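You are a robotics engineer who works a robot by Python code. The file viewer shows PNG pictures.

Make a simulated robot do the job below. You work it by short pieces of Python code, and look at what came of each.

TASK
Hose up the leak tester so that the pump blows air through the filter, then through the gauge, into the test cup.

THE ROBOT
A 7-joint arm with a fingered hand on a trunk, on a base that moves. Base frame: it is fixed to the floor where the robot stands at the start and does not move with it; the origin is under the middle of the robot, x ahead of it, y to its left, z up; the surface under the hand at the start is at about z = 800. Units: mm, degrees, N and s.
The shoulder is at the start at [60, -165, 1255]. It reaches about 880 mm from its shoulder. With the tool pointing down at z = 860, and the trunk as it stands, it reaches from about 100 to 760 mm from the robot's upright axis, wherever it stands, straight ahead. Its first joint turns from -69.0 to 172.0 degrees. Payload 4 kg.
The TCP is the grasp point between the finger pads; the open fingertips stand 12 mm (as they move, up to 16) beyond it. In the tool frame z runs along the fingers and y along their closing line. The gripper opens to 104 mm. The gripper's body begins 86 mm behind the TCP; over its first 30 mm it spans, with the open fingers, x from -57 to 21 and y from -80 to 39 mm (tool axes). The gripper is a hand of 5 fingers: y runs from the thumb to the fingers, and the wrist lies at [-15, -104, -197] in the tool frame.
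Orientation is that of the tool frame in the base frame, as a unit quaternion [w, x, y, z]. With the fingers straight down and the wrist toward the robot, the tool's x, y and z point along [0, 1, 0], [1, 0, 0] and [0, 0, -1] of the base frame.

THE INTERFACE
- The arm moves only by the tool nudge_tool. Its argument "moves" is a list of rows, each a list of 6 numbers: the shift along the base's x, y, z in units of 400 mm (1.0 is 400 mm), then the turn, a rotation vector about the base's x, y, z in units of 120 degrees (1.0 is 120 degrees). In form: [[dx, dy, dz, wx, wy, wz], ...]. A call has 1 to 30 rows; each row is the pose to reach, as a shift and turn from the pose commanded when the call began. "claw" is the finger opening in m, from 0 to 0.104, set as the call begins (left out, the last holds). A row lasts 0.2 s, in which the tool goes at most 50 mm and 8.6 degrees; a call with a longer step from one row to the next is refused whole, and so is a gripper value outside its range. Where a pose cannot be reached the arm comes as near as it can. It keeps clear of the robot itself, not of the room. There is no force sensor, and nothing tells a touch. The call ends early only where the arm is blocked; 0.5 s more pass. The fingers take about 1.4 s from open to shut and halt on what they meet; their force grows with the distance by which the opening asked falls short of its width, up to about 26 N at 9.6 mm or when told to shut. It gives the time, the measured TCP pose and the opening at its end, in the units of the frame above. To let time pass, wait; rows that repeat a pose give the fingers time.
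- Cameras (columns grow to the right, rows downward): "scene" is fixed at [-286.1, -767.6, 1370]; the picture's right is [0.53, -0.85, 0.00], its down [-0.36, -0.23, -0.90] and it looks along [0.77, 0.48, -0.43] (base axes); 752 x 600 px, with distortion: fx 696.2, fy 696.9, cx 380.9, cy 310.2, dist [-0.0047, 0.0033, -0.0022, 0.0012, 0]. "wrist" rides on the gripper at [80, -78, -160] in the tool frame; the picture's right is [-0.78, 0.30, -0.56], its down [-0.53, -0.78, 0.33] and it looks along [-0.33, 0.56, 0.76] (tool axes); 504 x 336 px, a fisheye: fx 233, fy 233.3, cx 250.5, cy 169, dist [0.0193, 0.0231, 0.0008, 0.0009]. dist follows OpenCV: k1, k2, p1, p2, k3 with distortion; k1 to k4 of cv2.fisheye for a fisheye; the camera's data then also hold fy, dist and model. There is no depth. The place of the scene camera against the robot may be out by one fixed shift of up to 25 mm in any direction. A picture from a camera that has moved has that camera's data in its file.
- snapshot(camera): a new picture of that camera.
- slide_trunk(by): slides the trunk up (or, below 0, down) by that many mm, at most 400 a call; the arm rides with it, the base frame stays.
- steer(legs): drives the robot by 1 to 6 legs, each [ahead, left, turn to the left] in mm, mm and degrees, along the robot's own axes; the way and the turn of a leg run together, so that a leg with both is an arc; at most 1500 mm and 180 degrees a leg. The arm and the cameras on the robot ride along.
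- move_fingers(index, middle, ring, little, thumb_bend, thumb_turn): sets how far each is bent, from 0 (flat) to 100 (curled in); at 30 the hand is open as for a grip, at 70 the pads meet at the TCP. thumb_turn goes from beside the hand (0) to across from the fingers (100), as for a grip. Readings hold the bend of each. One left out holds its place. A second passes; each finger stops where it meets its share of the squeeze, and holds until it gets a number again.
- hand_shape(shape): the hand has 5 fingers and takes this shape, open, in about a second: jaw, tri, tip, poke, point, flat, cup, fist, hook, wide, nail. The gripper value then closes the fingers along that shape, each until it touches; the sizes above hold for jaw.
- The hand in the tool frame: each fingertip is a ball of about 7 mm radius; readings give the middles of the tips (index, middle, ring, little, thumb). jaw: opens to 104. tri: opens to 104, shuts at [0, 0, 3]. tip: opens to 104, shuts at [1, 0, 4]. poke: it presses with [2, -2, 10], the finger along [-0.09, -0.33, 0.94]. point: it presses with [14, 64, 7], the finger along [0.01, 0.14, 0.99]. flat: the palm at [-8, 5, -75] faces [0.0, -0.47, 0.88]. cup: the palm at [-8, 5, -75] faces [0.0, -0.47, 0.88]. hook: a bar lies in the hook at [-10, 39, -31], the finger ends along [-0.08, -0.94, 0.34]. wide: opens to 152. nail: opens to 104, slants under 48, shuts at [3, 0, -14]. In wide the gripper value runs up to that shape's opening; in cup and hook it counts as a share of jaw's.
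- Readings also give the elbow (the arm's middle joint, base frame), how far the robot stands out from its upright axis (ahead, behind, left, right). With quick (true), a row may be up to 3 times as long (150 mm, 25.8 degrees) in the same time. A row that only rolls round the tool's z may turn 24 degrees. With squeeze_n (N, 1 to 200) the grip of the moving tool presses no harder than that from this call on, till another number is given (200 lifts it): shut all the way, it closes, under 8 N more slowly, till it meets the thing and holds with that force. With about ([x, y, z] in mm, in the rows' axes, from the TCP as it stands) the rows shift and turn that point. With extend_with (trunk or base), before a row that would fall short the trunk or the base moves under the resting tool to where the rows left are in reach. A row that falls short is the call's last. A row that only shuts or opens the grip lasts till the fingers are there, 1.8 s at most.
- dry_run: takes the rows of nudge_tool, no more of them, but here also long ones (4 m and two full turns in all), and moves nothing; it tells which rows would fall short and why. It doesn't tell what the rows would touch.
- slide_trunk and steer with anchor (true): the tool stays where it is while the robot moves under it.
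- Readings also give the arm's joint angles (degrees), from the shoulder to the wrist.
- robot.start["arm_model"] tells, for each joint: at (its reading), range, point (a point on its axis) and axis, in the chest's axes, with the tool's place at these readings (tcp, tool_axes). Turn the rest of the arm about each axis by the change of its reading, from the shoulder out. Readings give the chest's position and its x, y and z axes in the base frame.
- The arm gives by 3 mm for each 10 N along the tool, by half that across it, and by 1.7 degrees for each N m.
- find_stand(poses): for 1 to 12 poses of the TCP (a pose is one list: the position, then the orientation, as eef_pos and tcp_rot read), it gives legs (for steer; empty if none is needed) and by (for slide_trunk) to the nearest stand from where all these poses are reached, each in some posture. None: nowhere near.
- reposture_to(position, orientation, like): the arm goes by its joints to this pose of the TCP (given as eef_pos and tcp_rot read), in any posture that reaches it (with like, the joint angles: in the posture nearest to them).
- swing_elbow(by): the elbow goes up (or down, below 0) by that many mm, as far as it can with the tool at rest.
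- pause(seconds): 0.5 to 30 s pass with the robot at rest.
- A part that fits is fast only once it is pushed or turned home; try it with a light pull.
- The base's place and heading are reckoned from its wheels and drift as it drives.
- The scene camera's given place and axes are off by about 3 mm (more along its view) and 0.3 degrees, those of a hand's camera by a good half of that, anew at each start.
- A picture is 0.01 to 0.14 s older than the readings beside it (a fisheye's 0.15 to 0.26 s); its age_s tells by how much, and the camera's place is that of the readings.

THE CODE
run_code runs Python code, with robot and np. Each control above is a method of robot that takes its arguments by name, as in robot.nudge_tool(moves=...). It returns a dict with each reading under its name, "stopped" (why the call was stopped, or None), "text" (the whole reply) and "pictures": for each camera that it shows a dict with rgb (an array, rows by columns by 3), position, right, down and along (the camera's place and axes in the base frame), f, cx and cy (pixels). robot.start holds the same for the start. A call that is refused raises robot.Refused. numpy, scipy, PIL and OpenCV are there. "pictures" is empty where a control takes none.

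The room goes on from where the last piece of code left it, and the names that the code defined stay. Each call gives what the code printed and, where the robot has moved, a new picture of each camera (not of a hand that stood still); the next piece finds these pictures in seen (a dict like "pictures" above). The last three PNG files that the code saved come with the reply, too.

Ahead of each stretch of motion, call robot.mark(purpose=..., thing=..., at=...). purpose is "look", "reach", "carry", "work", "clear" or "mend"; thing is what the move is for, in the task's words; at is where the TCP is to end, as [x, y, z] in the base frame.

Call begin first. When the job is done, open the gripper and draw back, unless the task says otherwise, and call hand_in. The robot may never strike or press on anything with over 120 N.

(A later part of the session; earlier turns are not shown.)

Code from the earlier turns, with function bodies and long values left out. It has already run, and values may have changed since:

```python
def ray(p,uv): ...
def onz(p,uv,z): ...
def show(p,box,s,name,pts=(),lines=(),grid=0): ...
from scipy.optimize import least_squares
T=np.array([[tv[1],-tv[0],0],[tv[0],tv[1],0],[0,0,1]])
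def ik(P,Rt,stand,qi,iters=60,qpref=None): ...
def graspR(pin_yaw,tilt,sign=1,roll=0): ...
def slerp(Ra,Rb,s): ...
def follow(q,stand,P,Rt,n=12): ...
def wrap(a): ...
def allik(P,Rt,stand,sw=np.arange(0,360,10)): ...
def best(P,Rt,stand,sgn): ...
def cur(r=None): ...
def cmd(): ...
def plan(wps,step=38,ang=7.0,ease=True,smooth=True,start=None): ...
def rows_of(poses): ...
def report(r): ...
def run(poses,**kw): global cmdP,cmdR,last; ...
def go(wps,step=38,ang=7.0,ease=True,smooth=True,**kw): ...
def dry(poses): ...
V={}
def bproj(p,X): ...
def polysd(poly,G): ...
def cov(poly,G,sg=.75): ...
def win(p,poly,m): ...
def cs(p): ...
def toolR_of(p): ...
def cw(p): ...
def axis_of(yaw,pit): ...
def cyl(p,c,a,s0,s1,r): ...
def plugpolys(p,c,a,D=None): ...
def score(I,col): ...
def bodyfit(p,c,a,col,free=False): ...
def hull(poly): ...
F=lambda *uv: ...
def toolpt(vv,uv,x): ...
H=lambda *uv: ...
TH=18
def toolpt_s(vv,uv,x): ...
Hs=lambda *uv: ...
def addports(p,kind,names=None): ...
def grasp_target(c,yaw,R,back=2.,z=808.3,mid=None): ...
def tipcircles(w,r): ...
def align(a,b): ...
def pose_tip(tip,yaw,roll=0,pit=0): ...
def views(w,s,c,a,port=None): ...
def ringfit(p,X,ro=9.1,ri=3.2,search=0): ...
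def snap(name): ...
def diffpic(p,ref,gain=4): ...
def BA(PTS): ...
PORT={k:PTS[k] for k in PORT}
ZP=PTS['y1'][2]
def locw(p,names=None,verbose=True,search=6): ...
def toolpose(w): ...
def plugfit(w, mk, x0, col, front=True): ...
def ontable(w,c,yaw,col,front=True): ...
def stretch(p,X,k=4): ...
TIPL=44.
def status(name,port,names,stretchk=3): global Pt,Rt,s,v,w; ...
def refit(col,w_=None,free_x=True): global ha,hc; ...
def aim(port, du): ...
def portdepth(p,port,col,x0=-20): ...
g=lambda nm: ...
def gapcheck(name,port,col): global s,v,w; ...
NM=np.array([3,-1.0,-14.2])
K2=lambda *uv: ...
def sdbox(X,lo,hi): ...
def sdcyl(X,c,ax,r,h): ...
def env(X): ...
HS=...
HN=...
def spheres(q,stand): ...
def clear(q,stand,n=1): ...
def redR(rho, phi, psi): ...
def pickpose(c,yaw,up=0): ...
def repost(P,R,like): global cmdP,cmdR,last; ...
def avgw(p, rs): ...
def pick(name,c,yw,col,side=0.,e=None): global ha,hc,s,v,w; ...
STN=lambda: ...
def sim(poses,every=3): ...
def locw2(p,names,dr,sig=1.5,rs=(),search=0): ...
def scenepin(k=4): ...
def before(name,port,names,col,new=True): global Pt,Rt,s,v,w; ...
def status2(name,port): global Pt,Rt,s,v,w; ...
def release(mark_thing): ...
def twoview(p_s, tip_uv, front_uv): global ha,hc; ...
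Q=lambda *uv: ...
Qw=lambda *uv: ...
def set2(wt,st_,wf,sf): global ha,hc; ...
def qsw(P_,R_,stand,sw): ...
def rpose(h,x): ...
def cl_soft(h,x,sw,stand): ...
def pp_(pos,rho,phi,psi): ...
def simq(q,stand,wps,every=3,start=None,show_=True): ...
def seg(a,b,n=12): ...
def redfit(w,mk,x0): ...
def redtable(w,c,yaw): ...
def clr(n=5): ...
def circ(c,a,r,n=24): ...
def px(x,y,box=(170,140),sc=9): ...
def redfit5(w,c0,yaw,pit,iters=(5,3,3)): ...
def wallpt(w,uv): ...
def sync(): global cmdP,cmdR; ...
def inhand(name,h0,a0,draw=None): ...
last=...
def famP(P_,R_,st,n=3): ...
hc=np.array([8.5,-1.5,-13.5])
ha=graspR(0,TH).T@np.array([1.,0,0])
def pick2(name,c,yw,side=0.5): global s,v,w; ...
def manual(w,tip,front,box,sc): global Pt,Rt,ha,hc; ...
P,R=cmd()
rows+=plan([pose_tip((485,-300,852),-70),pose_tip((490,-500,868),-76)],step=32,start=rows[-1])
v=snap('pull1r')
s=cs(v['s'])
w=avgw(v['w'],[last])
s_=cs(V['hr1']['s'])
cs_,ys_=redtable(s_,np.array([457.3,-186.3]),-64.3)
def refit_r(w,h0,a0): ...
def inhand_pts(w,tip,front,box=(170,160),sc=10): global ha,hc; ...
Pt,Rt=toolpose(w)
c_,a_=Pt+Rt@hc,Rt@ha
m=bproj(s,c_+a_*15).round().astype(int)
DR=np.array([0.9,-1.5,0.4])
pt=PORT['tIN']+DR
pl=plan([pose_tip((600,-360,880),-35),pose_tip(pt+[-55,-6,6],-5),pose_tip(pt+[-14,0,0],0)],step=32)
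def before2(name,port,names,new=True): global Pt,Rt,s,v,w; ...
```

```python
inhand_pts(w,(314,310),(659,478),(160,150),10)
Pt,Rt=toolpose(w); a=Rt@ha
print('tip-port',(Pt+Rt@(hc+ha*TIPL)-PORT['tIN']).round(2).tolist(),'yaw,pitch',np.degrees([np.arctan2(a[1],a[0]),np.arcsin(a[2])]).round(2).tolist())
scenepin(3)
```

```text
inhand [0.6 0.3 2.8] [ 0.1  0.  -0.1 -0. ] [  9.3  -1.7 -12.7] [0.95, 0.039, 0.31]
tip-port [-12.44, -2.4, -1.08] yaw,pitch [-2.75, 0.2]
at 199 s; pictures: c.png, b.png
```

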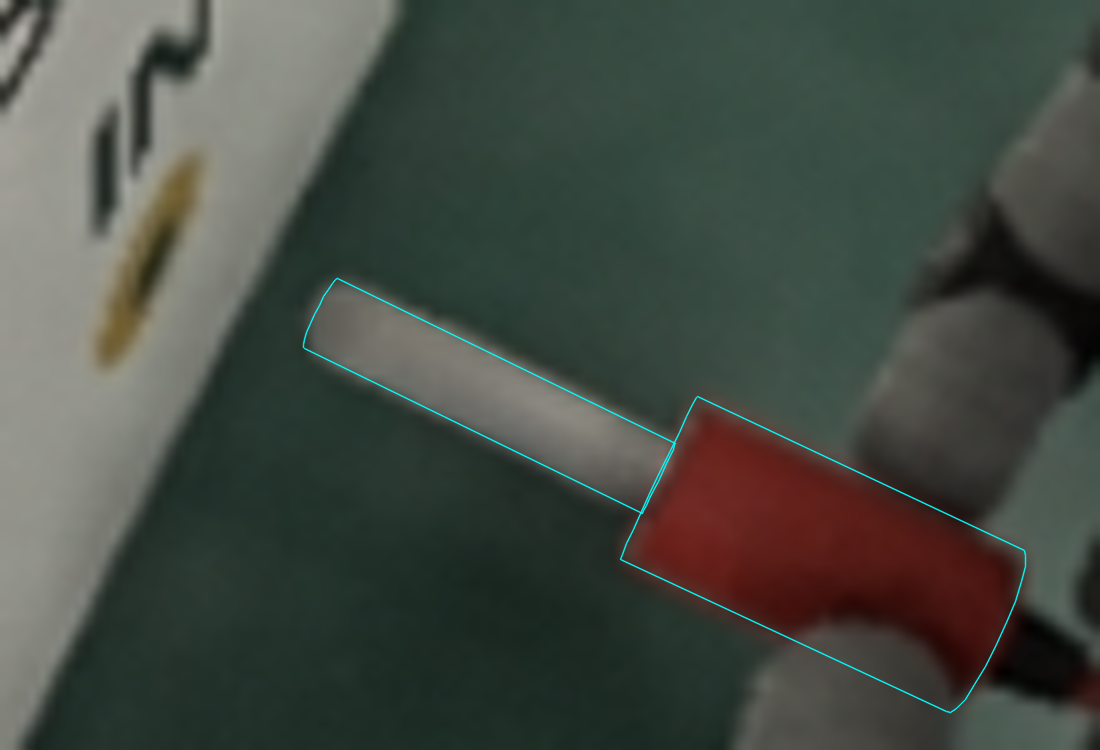

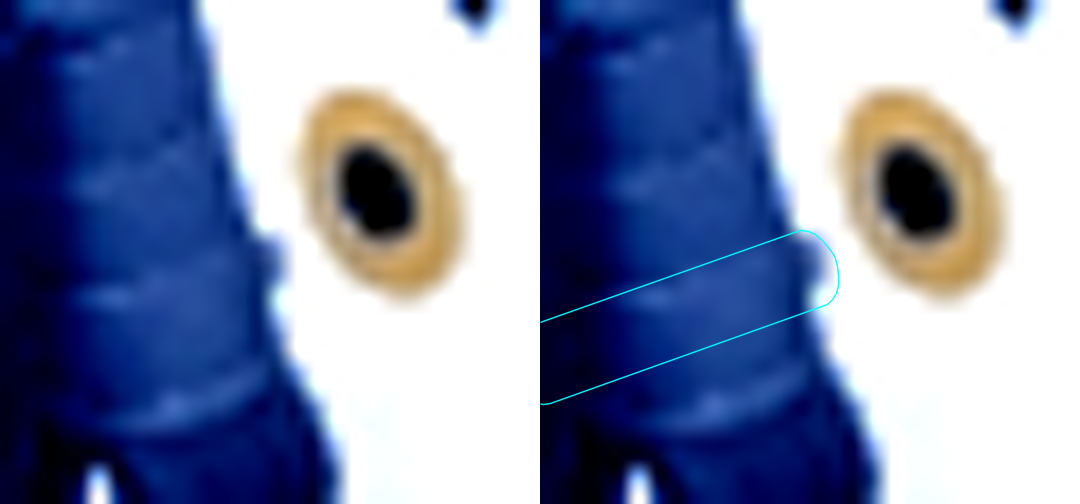

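```python
robot.mark(purpose="work",thing="red hose plug into test cup IN",at=list(map(float,T.T@aim('tIN',29.5)[0])))
off=np.array([0,-0.3,-0.5])
run([(aim('tIN',d)[0]+off,aim('tIN',d)[1]) for d in (-8,-4,-1.5,1,4,8,12)])
status2('in5','tIN')
```

```text
t 200.4 stopped None P [ 706.3 -255.7  836.9] err [-0.7  0.3 -0.8] rot err [ 0.1 -0.3 -0.2] gap 8.1
  q [83.7, 57.7, -122.2, 74.5, -124.0, 71.4, -25.8] elbow [ 414.4 -299.3 1210.7] tips [3.9, 10.7, -12.5] [2.7, -14.1, -15.0] base [-7.1, -3.1, -0.3] 1246.2
model tip-port [10.4, -0.4, -0.2] read-cmd [-0.7  0.3 -0.8]
at 200 s; pictures: scene, wrist, a.png
```

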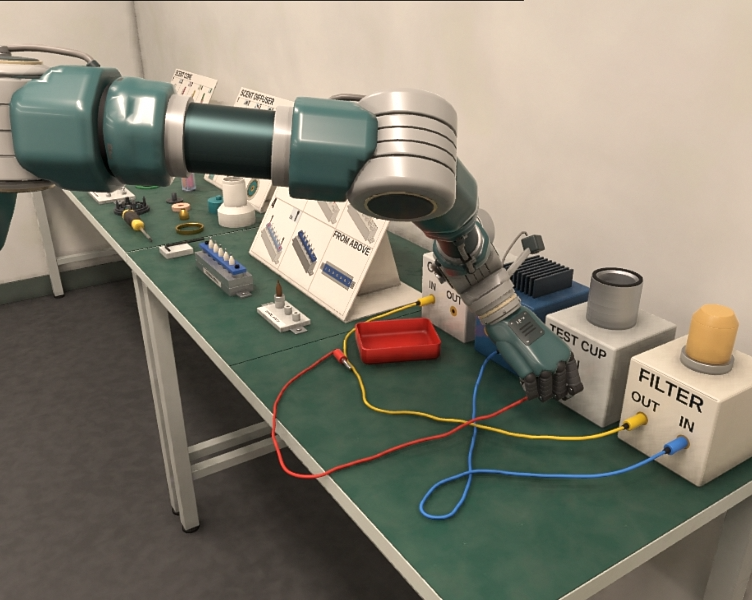

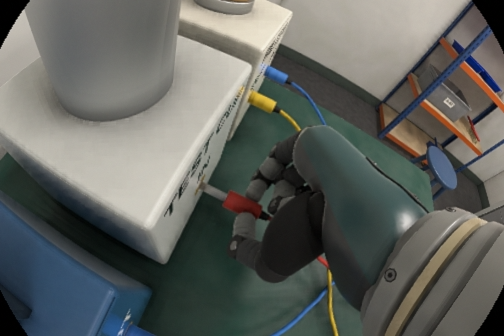

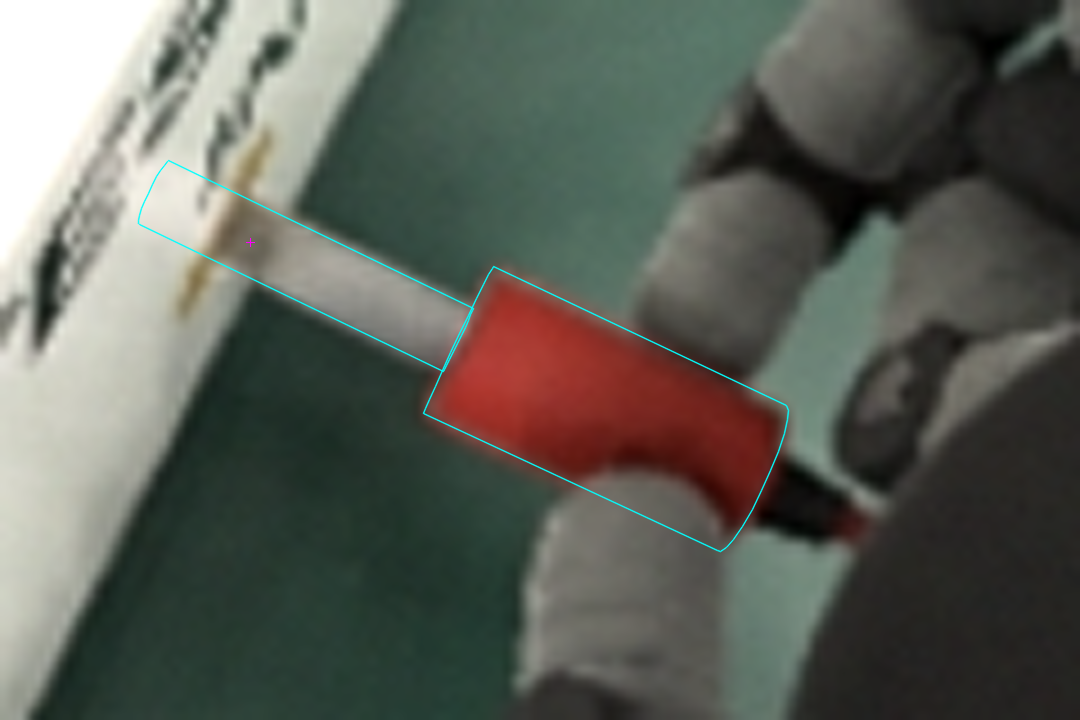

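```python
P,R=cmd()
run([(P+[d,0,0],R) for d in (1,2.5,5,9,14,19,23.5,27.5,31)],squeeze_n=200)
status2('home5','tIN')
for k in ('home3','home4b','home2'):
    q=dict(V[k]['w']); print(k,V[k]['r']['finger_gap'])
```

```text
t 202.6 stopped None P [ 730.9 -256.5  835.7] err [-7.2 -0.5 -2. ] rot err [-0.1  0.  -0.2] gap 6.9
  q [81.8, 53.6, -120.9, 65.4, -120.9, 69.1, -30.7] elbow [ 421.7 -279.4 1205.3] tips [3.5, 8.7, -13.6] [0.7, -12.0, -16.3] base [-7.3, -2.9, -0.3] 1245.8
model tip-port [34.6, -1.6, -1.2] read-cmd [-7.2 -0.5 -2. ]
home3 7.8
home4b 7.1
home2 6.6
at 203 s; pictures: scene, wrist, a.png
```

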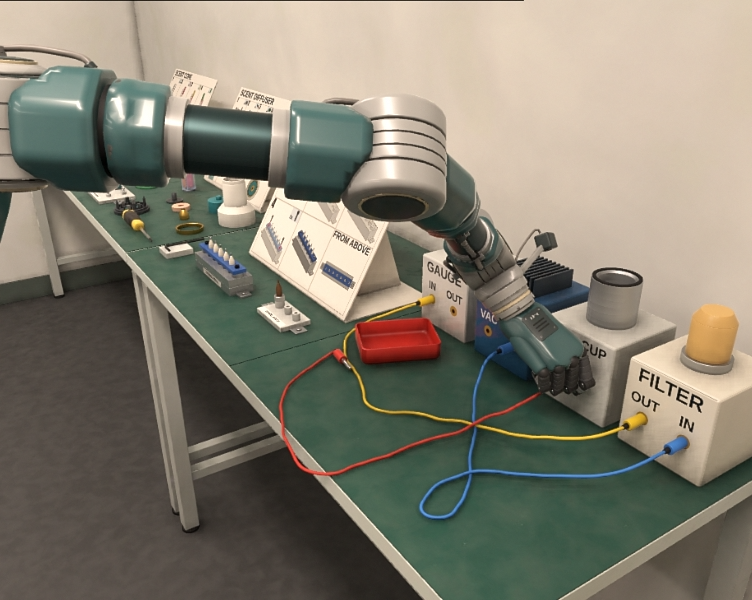

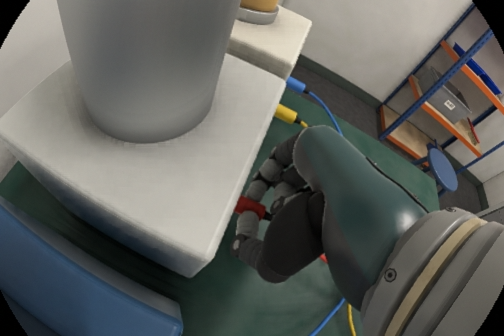

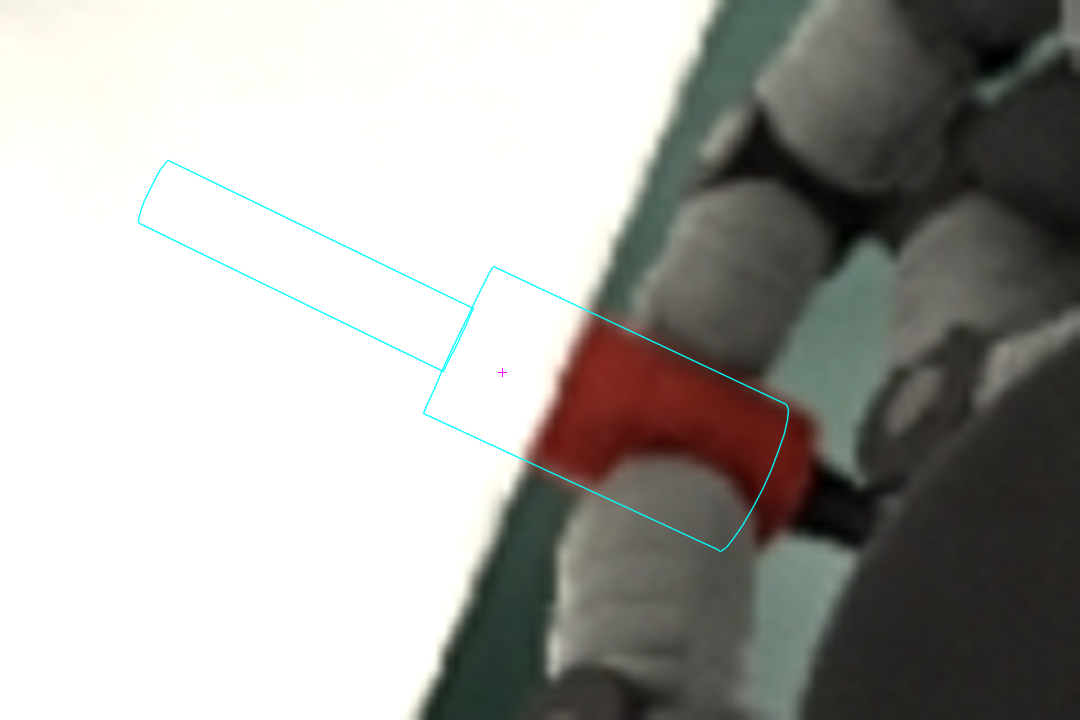

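```python
s=cs(V['home5']['s'])
c2,y2=redtable(s,np.array([543.6,53]),-98); print(c2,y2)
show(s,(270,325,380,400),10,'a.png',lines=[hull(z) for z in plugpolys(s,c2,axis_of(y2,0))[:2]])
release("red hose plug in test cup IN")
P,R=cmd()
pl=plan([(P+[-8,0,22],R),(P+[-50,25,55],graspR(3,TH))],step=30); q=sim(pl,2)
run(pl)
v=snap('out5'); s=cs(v['s'])
m=bproj(s,PORT['tIN']).round().astype(int)
show(s,(m[0]-50,m[1]-30,m[0]+30,m[1]+35),12,'b.png',lines=[hull(plugpolys(s,PORT['tIN']+[-14.5,0,0],np.array([1.,0,0]))[0])])
```

```text
[542.5  52.1 808.6] -95.74110613796708
t 203.9 stopped None P [ 729.8 -255.4  837.3] err [-0.2  0.6 -0.4] rot err [ 0.3 -0.1  0.1] gap 27.3
  q [82.5, 54.6, -121.0, 67.4, -121.7, 69.6, -29.9] elbow [ 423.7 -284.5 1205.8] tips [2.9, 20.5, -13.9] [2.6, -20.5, -14.9] base [-7.1, -3.1, -0.3] 1244.1
0 [ 727. -256.  849.] [  83.   54. -121.   66. -121.   70.  -32.] 0.0 [(10, 'cupbox', 'iDIP'), (33, 'filtbox', 'iPIP')]
2 [ 702. -247.  881.] [  88.   59. -121.   78. -123.   76.  -29.] 0.0 [(34, 'cupbox', 'iDIP'), (51, 'pump', 'tIP')]
4 [ 680. -231.  893.] [  91.   61. -121.   85. -124.   80.  -26.] 0.0 [(56, 'cupbox', 'iDIP'), (65, 'pump', 'tIP')]
t 205.4 stopped None P [ 680.  -230.6  893.7] err [-0.   0.4  1. ] rot err [ 0.  -0.   0.1] gap 27.2
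  q [90.1, 62.5, -120.5, 87.4, -125.8, 80.9, -24.7] elbow [ 399.9 -323.8 1242.9] tips [2.9, 20.5, -13.9] [2.6, -20.5, -14.9] base [-7.2, -3.0, -0.3] 1250.4
at 205 s; pictures: scene, wrist, a.png, b.png
```

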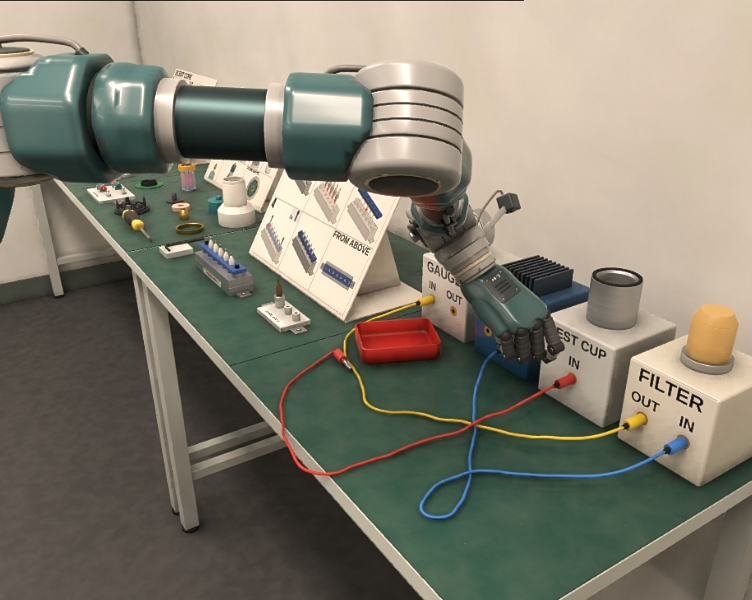

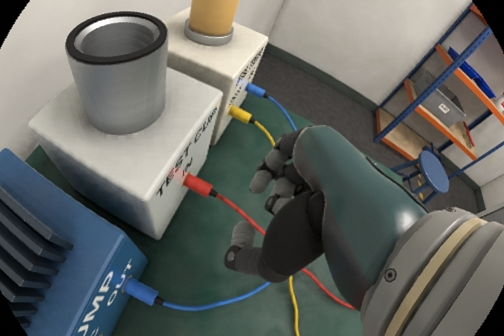

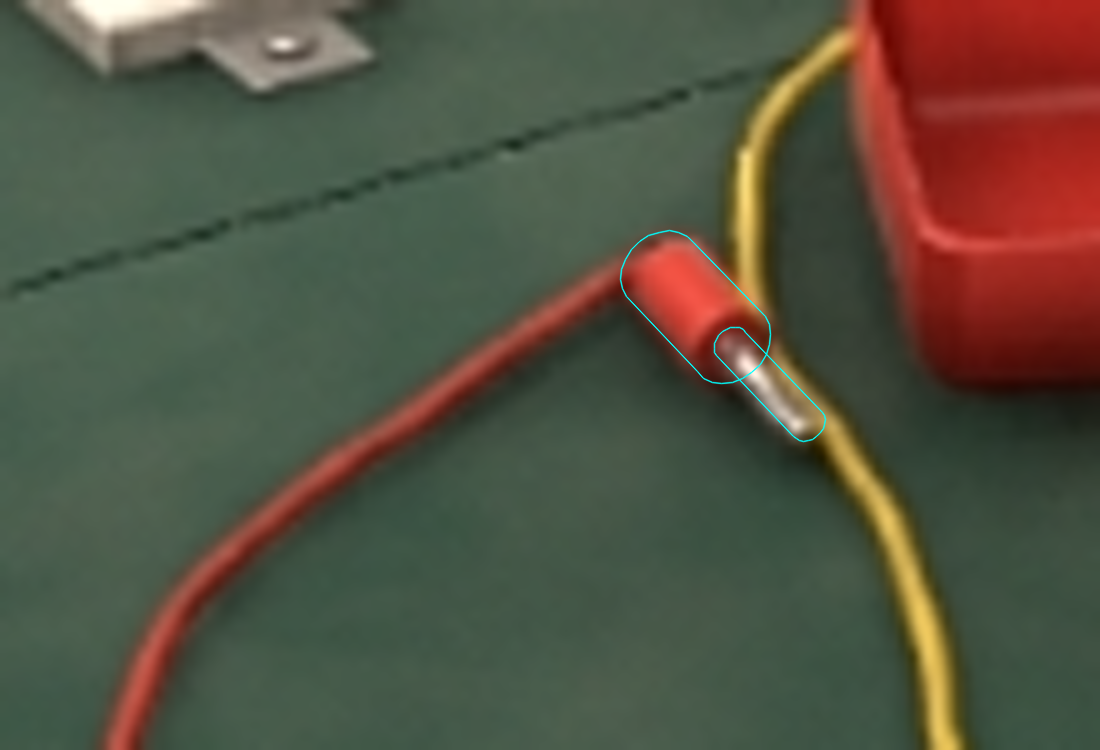

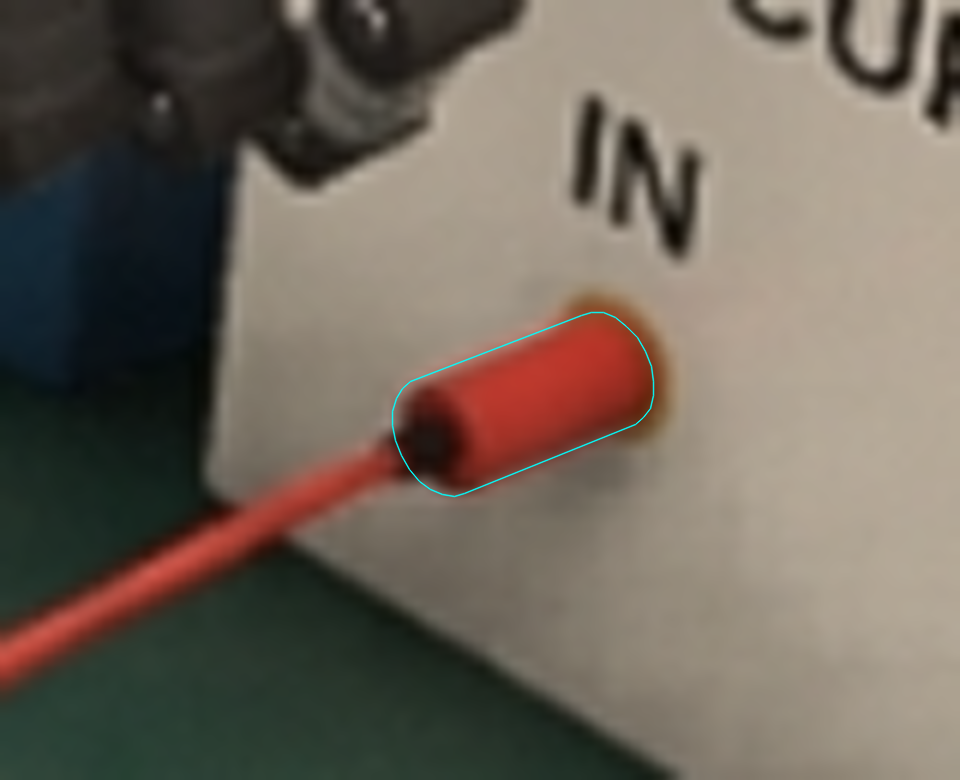

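```python
HP=np.array([T@onz(s,px(a,b,(270,325),10),z) for a,b,z in ((620,270,808),(530,326,806.5),(420,402,805),(300,485,804.5),(190,590,804.5),(122,740,804.5))]); print(HP)
YP=np.array([T@onz(s,px(a,b,(270,325),10),804.5) for a,b in ((840,42),(765,115),(746,190),(755,300),(830,430),(890,520),(940,700))]); print(YP[:,:2].round().tolist())
ch=np.r_[HP[1,:2]*.6+HP[2,:2]*.4,ZP]+DR*[1,1,0]; yh=np.degrees(np.arctan2(*(HP[1]-HP[2])[[1,0]])); print(ch,yh)
def hosepose(c,yaw,up=0,tilt=TH):
    R=graspR(yaw,tilt); return np.array([c[0],c[1],807.5+up])-R@NM,R
pl=plan([((590,-90,890),graspR(8,TH)),hosepose(ch,15,45),hosepose(ch,15,18)],step=36); q=sim(pl,2)
Ph,Rh=hosepose(ch,15); print('spheres',[(HN[i],(Ph+Rh@HS[i,:3]).round().tolist()) for i in (0,3,4,10)])
```

```text
[[538.8  70.3 808. ]
 [518.6  64.1 806.5]
 [493.1  54.1 805. ]
 [465.6  41.8 804.5]
 [437.2  22.7 804.5]
 [410.  -10.1 804.5]]
[[616.0, 128.0], [590.0, 111.0], [574.0, 89.0], [555.0, 55.0], [544.0, 12.0], [537.0, -17.0], [516.0, -66.0]]
[509.3  58.6 808.6] 21.466171812482838
0 [ 669. -215.  893.] [  89.   61. -120.   87. -125.   81.  -24.] 0.0 [(66, 'cupbox', 'iDIP'), (73, 'pump', 'tIP')]
2 [ 631. -156.  892.] [  89.   57. -120.   96. -126.   87.  -16.] 0.0 [(104, 'cupbox', 'iDIP'), (107, 'pump', 'iDIP')]
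4 [594. -97. 890.] [  88.   52. -119.  102. -125.   92.   -8.] 0.0 [(85, 'tray', 'tIP'), (139, 'pump', 'iDIP')]
6 [560. -36. 884.] [  86.   44. -117.  104. -123.   96.   -1.] 0.0 [(63, 'tray', 'tIP'), (170, 'spare', 'tprox')]
8 [528.  25. 867.] [  82.   34. -116.  103. -122.   99.    4.] 0.0 [(59, 'tray', 'iDIP'), (109, 'spare', 'tprox')]
10 [511.  58. 825.] [  77.   27. -117.   97. -124.   97.    6.] 0.0 [(34, 'tray', 'iDIP'), (71, 'spare', 'tprox')]
11 [511.  58. 811.] [  76.   27. -118.   95. -125.   96.    6.] 0.0 [(31, 'tray', 'iDIP'), (71, 'spare', 'tprox')]
spheres [('tIP', [494.0, 99.0, 812.0]), ('iDIP', [517.0, 20.0, 815.0]), ('iPIP', [516.0, 12.0, 835.0]), ('mPIP', [499.0, 32.0, 819.0])]
at 205 s; pictures: none, as the robot has not moved
```

```python
robot.mark(purpose="mend",thing="red hose (its plug rolled against the tray)",at=list(map(float,T.T@Ph)))
run(pl,claw=0.016)
v=snap('hh'); w=avgw(v['w'],[last]); s=cs(v['s'])
show(w,(170,140,300,250),9,'a.png',lines=[hull(z) for z in plugpolys(w,c2+DR,axis_of(y2,0))[:2]]+[[bproj(w,X+DR) for X in HP]],pts=[bproj(w,np.r_[ch[:2],806])])
```

```text
t 208.4 stopped None P [509.6  56.7 810.5] err [-1.5 -1.3 -0.6] rot err [-0.4 -0.  -0. ] gap 17.0
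  q [76.5, 26.5, -118.2, 97.0, -124.3, 96.8, 8.0] elbow [ 452.  -124.6 1170. ] tips [3.0, 15.5, -13.8] [1.8, -16.2, -14.5] base [-7.2, -3.1, -0.3] 1250.1
at 208 s; pictures: scene, wrist, a.png
```

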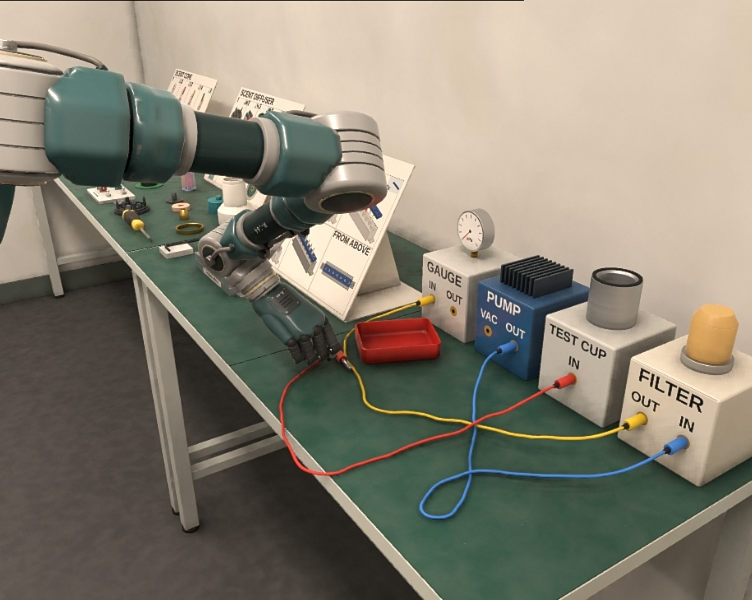

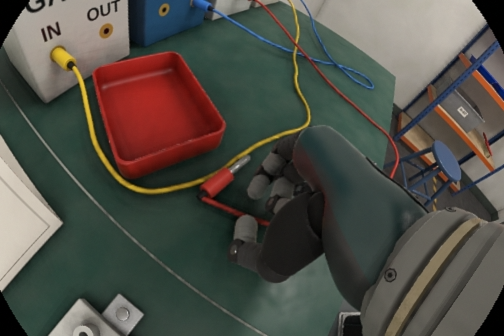

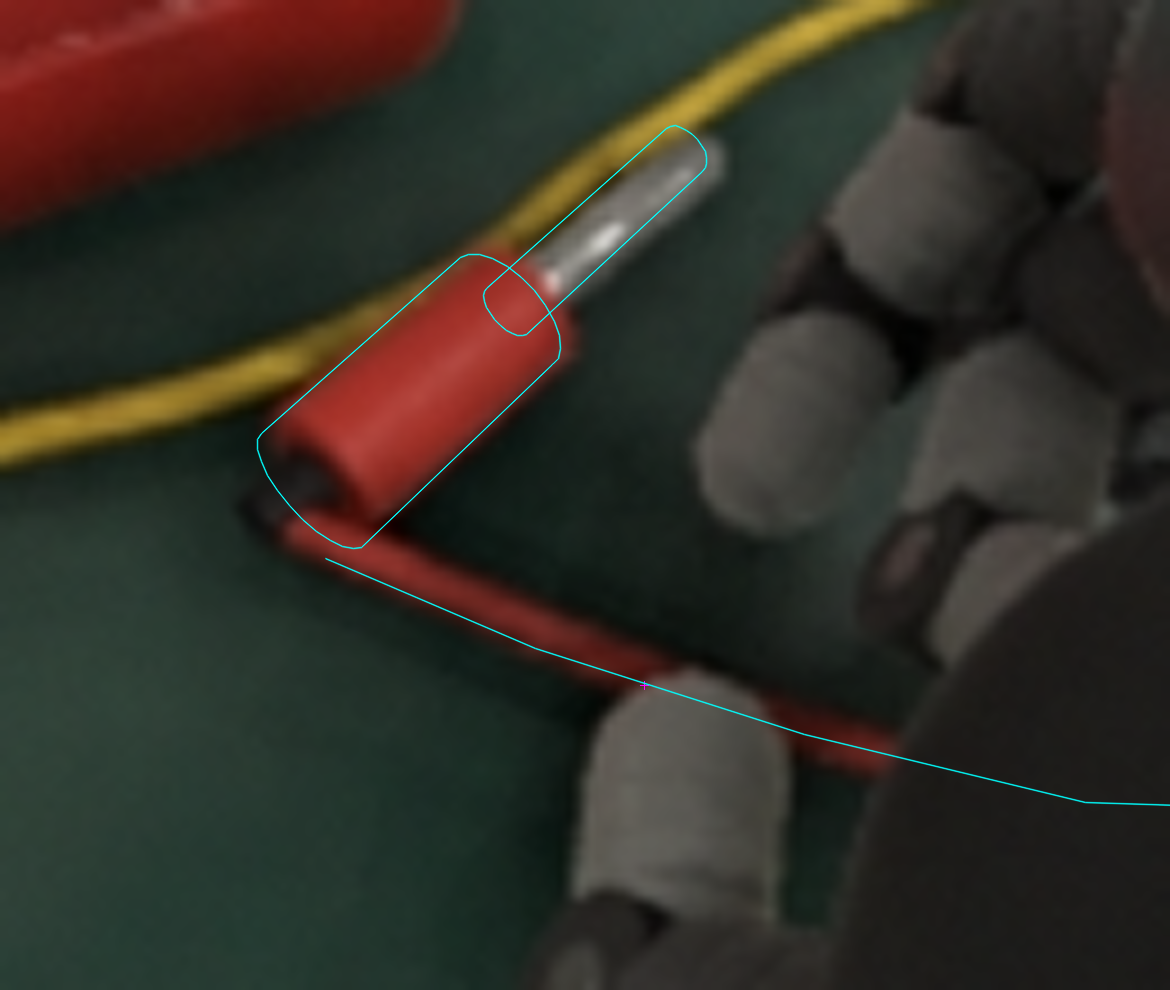

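```python
P,R=cmd()
r1_=go([(P+[0.5,-0.3,-17.6],R)],step=9); r2_=run([cmd()],claw=0.0,squeeze_n=5)
v=snap('ch'); w=avgw(v['w'],[r1_,r2_]); s=cs(v['s'])
show(w,(170,140,300,250),9,'a.png')
```

```text
t 209.2 stopped None P [511.8  59.1 793.9] err [0.2 1.4 0.4] rot err [ 0.  -0.1  0. ] gap 17.0
  q [74.7, 25.6, -118.7, 94.4, -125.5, 95.0, 8.1] elbow [ 449.9 -126.1 1156.2] tips [3.0, 15.5, -13.8] [1.8, -16.2, -14.5] base [-7.1, -3.1, -0.3] 1250.1
t 209.9 stopped None P [511.7  59.  794.1] err [0.2 1.2 0.6] rot err [ 0.  -0.1  0. ] gap 6.7
  q [74.7, 25.6, -118.7, 94.5, -125.5, 95.0, 8.1] elbow [ 449.9 -126.1 1156.2] tips [3.9, 8.2, -12.8] [1.6, -11.7, -14.8] base [-7.1, -3.1, -0.3] 1250.1
at 210 s; pictures: scene, wrist, a.png
```

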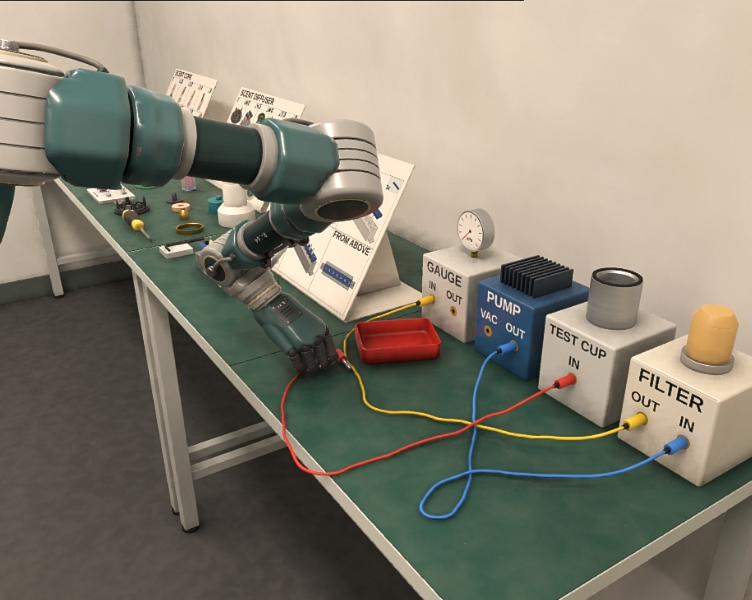

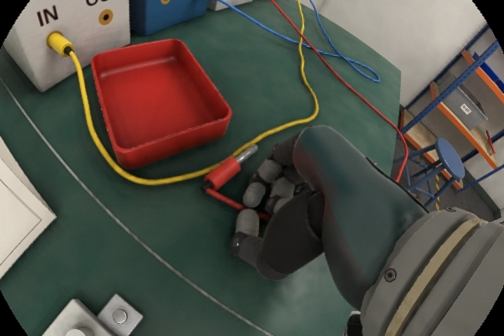

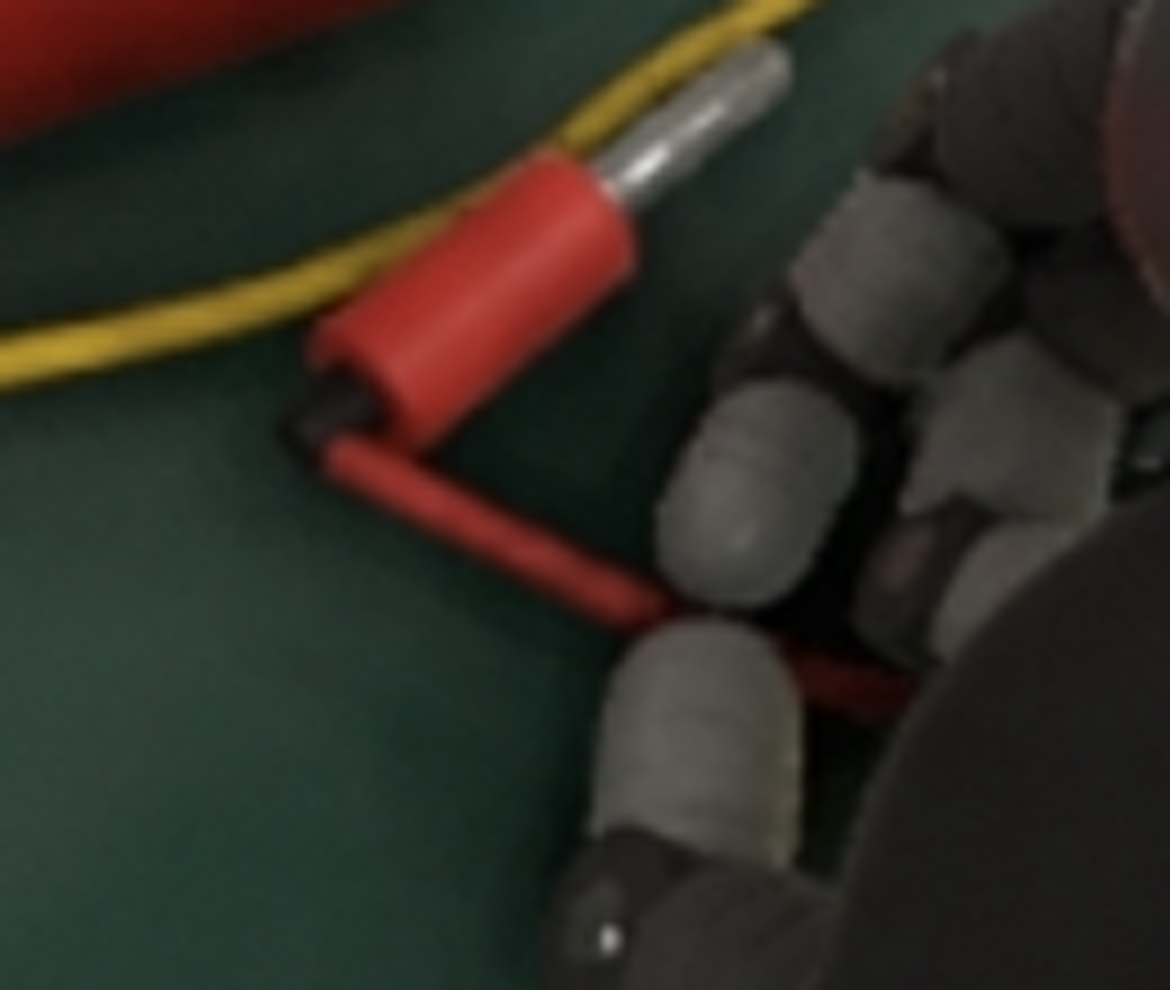

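```python
P,R=cmd(); rows=[(P+[0,0,3],R)]
rows+=plan([hosepose(ch+[-28,18,0],0,4),hosepose(ch+[-66,30,0],-12,3)],step=14,ang=5,start=rows[-1]); q=sim(rows,2)
run(rows)
v=snap('dh'); w=avgw(v['w'],[last]); s=cs(v['s'])
show(w,(130,120,300,260),7,'a.png')
```

```text
0 [512.  58. 796.] [  75.   26. -119.   93. -125.   94.    6.] 0.0 [(30, 'tray', 'iDIP'), (71, 'spare', 'tprox')]
2 [500.  66. 797.] [  73.   23. -116.   91. -121.   97.   11.] 0.0 [(48, 'tray', 'iDIP'), (62, 'spare', 'tprox')]
4 [482.  76. 797.] [  71.   21. -113.   88. -116.  101.   18.] 0.0 [(56, 'spare', 'tprox'), (73, 'tray', 'iDIP')]
6 [459.  84. 797.] [  70.   18. -110.   86. -112.  104.   25.] 0.0 [(59, 'spare', 'tprox'), (103, 'tray', 'iDIP')]
8 [445.  87. 796.] [  68.   17. -109.   86. -110.  105.   29.] 0.0 [(65, 'spare', 'tprox'), (120, 'tray', 'iDIP')]
t 212.4 stopped None P [444.   87.9 795.8] err [-0.6  0.7 -0.3] rot err [ 0.   0.1 -0.1] gap 0.2
  q [70.8, 16.9, -111.9, 87.5, -107.3, 103.5, 31.4] elbow [ 437.   -72.5 1129.2] tips [4.6, 3.8, -12.7] [2.7, -10.3, -14.8] base [-7.1, -3.1, -0.3] 1247.5
at 212 s; pictures: scene, wrist, a.png
```

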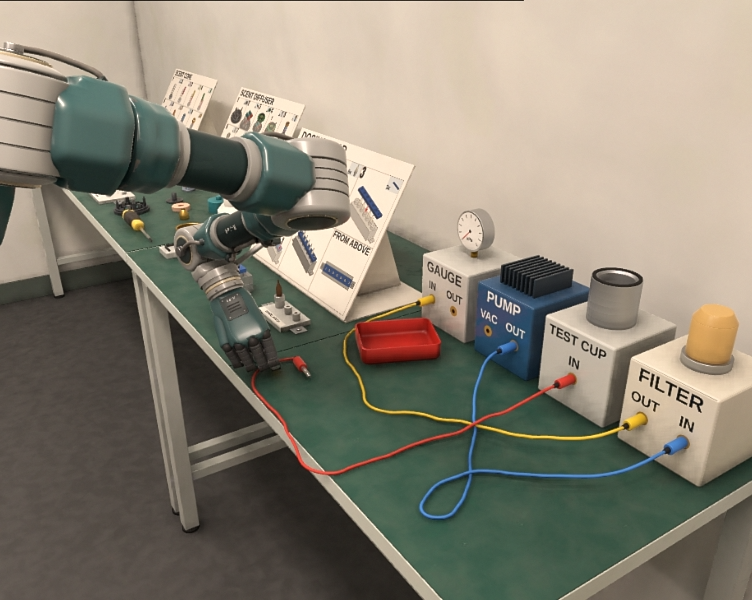

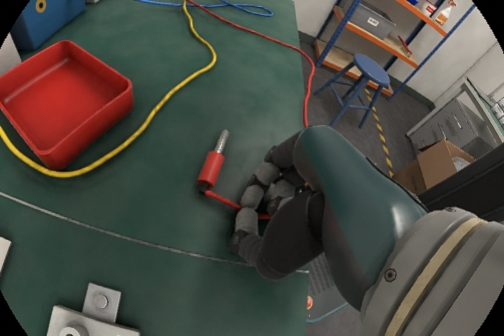

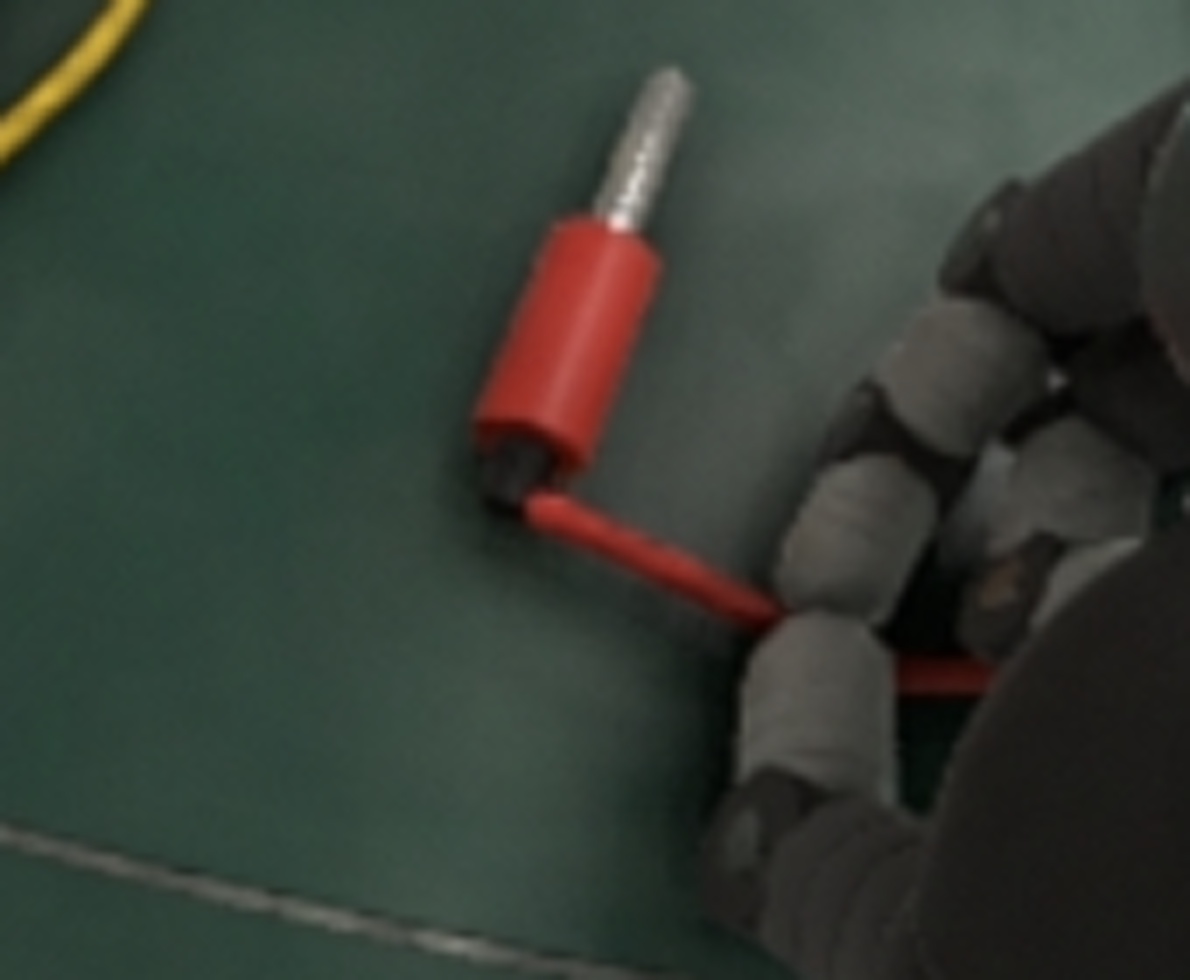

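```python
c2,y2=redtable(w,T@onz(w,px(568,345,(130,120),7),ZP),-103); print(c2,y2)
tp=T@onz(w,px(672,78,(130,120),7),ZP); rr_=T@onz(w,px(528,448,(130,120),7),ZP); a=(tp-rr_)/np.linalg.norm(tp-rr_); print(np.linalg.norm(tp-rr_),rr_+a*14,np.degrees(np.arctan2(a[1],a[0])))
show(w,(130,120,300,260),7,'a.png',lines=[hull(z) for z in plugpolys(w,c2,axis_of(y2,0))[:2]])
st=STN(); print(famP(*pickpose(c2,y2),st))
P,R=cmd(); pl=plan([(P+[0,0,22],R),pickpose(c2+[-10,15,0],-55,38),pickpose(c2,y2,20),pickpose(c2,y2,0)],step=30,ang=8); q=sim(pl,2)
print(robot.dry_run(moves=rows_of(pl))['text'])
```

```text
[478.3  61.6 808.6] -97.69137297630799
57.76575989852513 [478.6  62.4 808.6] -97.5866012276272
[(26, np.int64(70), [73.0, 21.0, -113.0, 55.0, -59.0, 89.0, 65.0]), (23, np.int64(60), [78.0, 19.0, -124.0, 55.0, -50.0, 85.0, 62.0]), (22, np.int64(80), [69.0, 23.0, -103.0, 55.0, -68.0, 93.0, 67.0])]
0 [445.  87. 812.] [  72.   18. -111.   88. -107.  104.   30.] 0.0 [(65, 'spare', 'tprox'), (120, 'tray', 'iDIP')]
2 [448.  86. 826.] [  72.   18. -107.   84. -100.  107.   37.] 0.0 [(53, 'spare', 'tprox'), (120, 'tray', 'tIP')]
4 [458.  83. 830.] [  71.   19. -103.   77.  -94.  107.   43.] 0.0 [(46, 'spare', 'tprox'), (99, 'tray', 'tIP')]
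6 [466.  79. 831.] [ 70.  19. -99.  70. -88. 107.  50.] 0.0 [(51, 'spare', 'cuff1'), (80, 'tray', 'tIP')]
8 [472.  73. 829.] [ 68.  21. -95.  65. -84. 105.  58.] 0.0 [(50, 'spare', 'cuff1'), (63, 'tray', 'tIP')]
10 [476.  67. 822.] [ 67.  23. -92.  61. -79. 102.  65.] 0.0 [(47, 'tray', 'tIP'), (49, 'spare', 'palm4')]
12 [478.  65. 804.] [ 64.  24. -90.  57. -77.  98.  70.] 0.0 [(38, 'tray', 'tprox'), (41, 'spare', 'palm2')]
13 [478.  65. 793.] [ 63.  23. -90.  55. -77.  98.  69.] 0.0 [(34, 'tray', 'tprox'), (39, 'spare', 'palm4')]
every row is in reach
fingertips at the last pose, as now bent (base frame): [[458.0, -138.0, 807.0], [478.0, -120.0, 841.0], [489.0, -106.0, 843.0], [497.0, -97.0, 845.0], [471.0, -143.0, 808.0]]
at 212 s; pictures: scene, wrist, a.png
```

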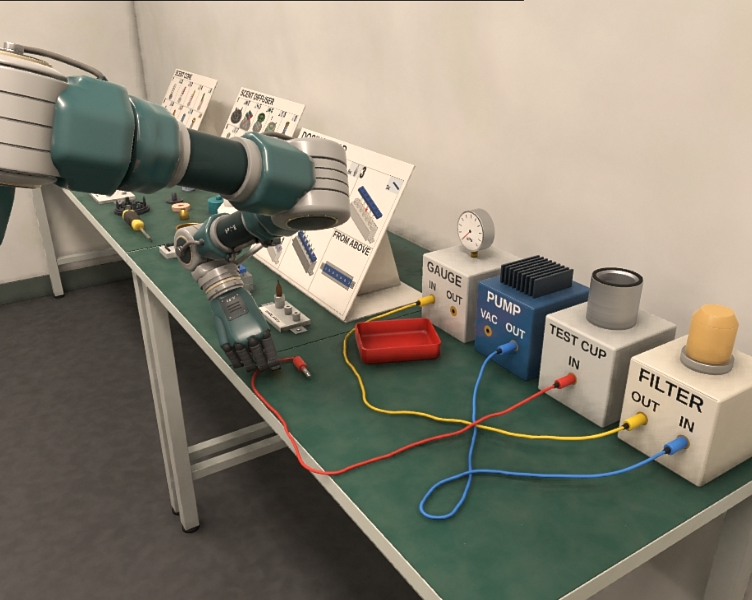

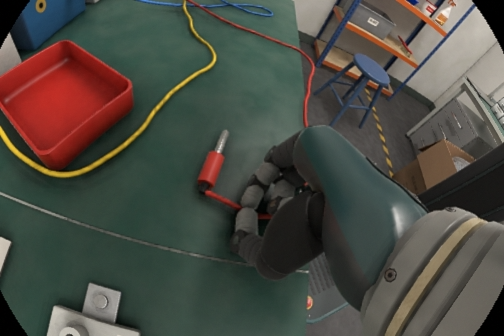

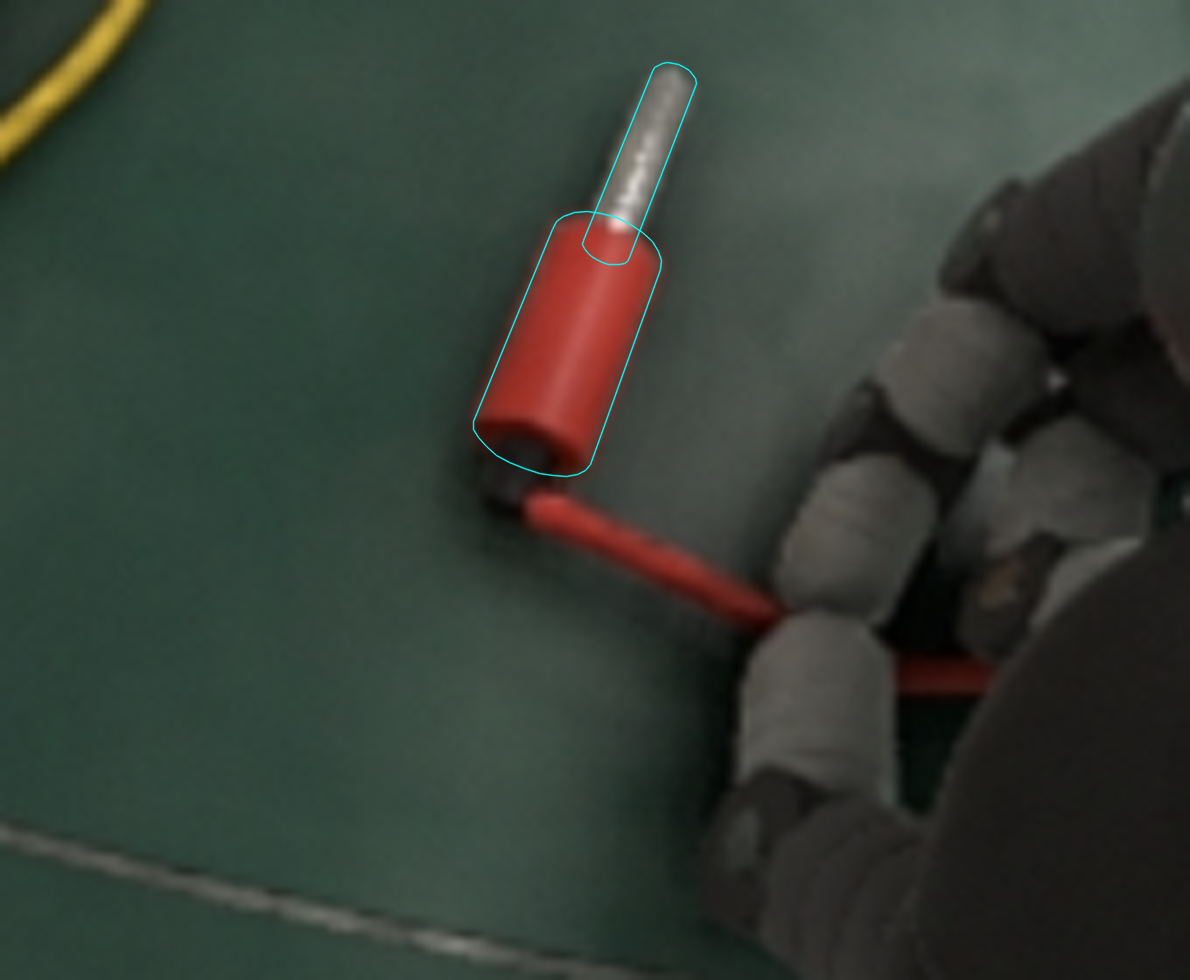

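```python
run([cmd()],claw=0.026)
v=snap('oh'); w=avgw(v['w'],[last]); s=cs(v['s'])
show(w,(130,120,300,260),7,'a.png',lines=[hull(z) for z in plugpolys(w,c2,axis_of(y2,0))[:2]])
```

```text
t 213.3 stopped None P [444.1  87.7 795.6] err [-0.5  0.5 -0.5] rot err [ 0.   0.1 -0. ] gap 25.9
  q [70.8, 16.9, -111.9, 87.5, -107.4, 103.5, 31.3] elbow [ 437.   -72.5 1129.2] tips [2.2, 21.5, -12.7] [3.8, -20.8, -15.5] base [-7.1, -3.1, -0.3] 1247.5
at 213 s; pictures: scene, wrist, a.png
```

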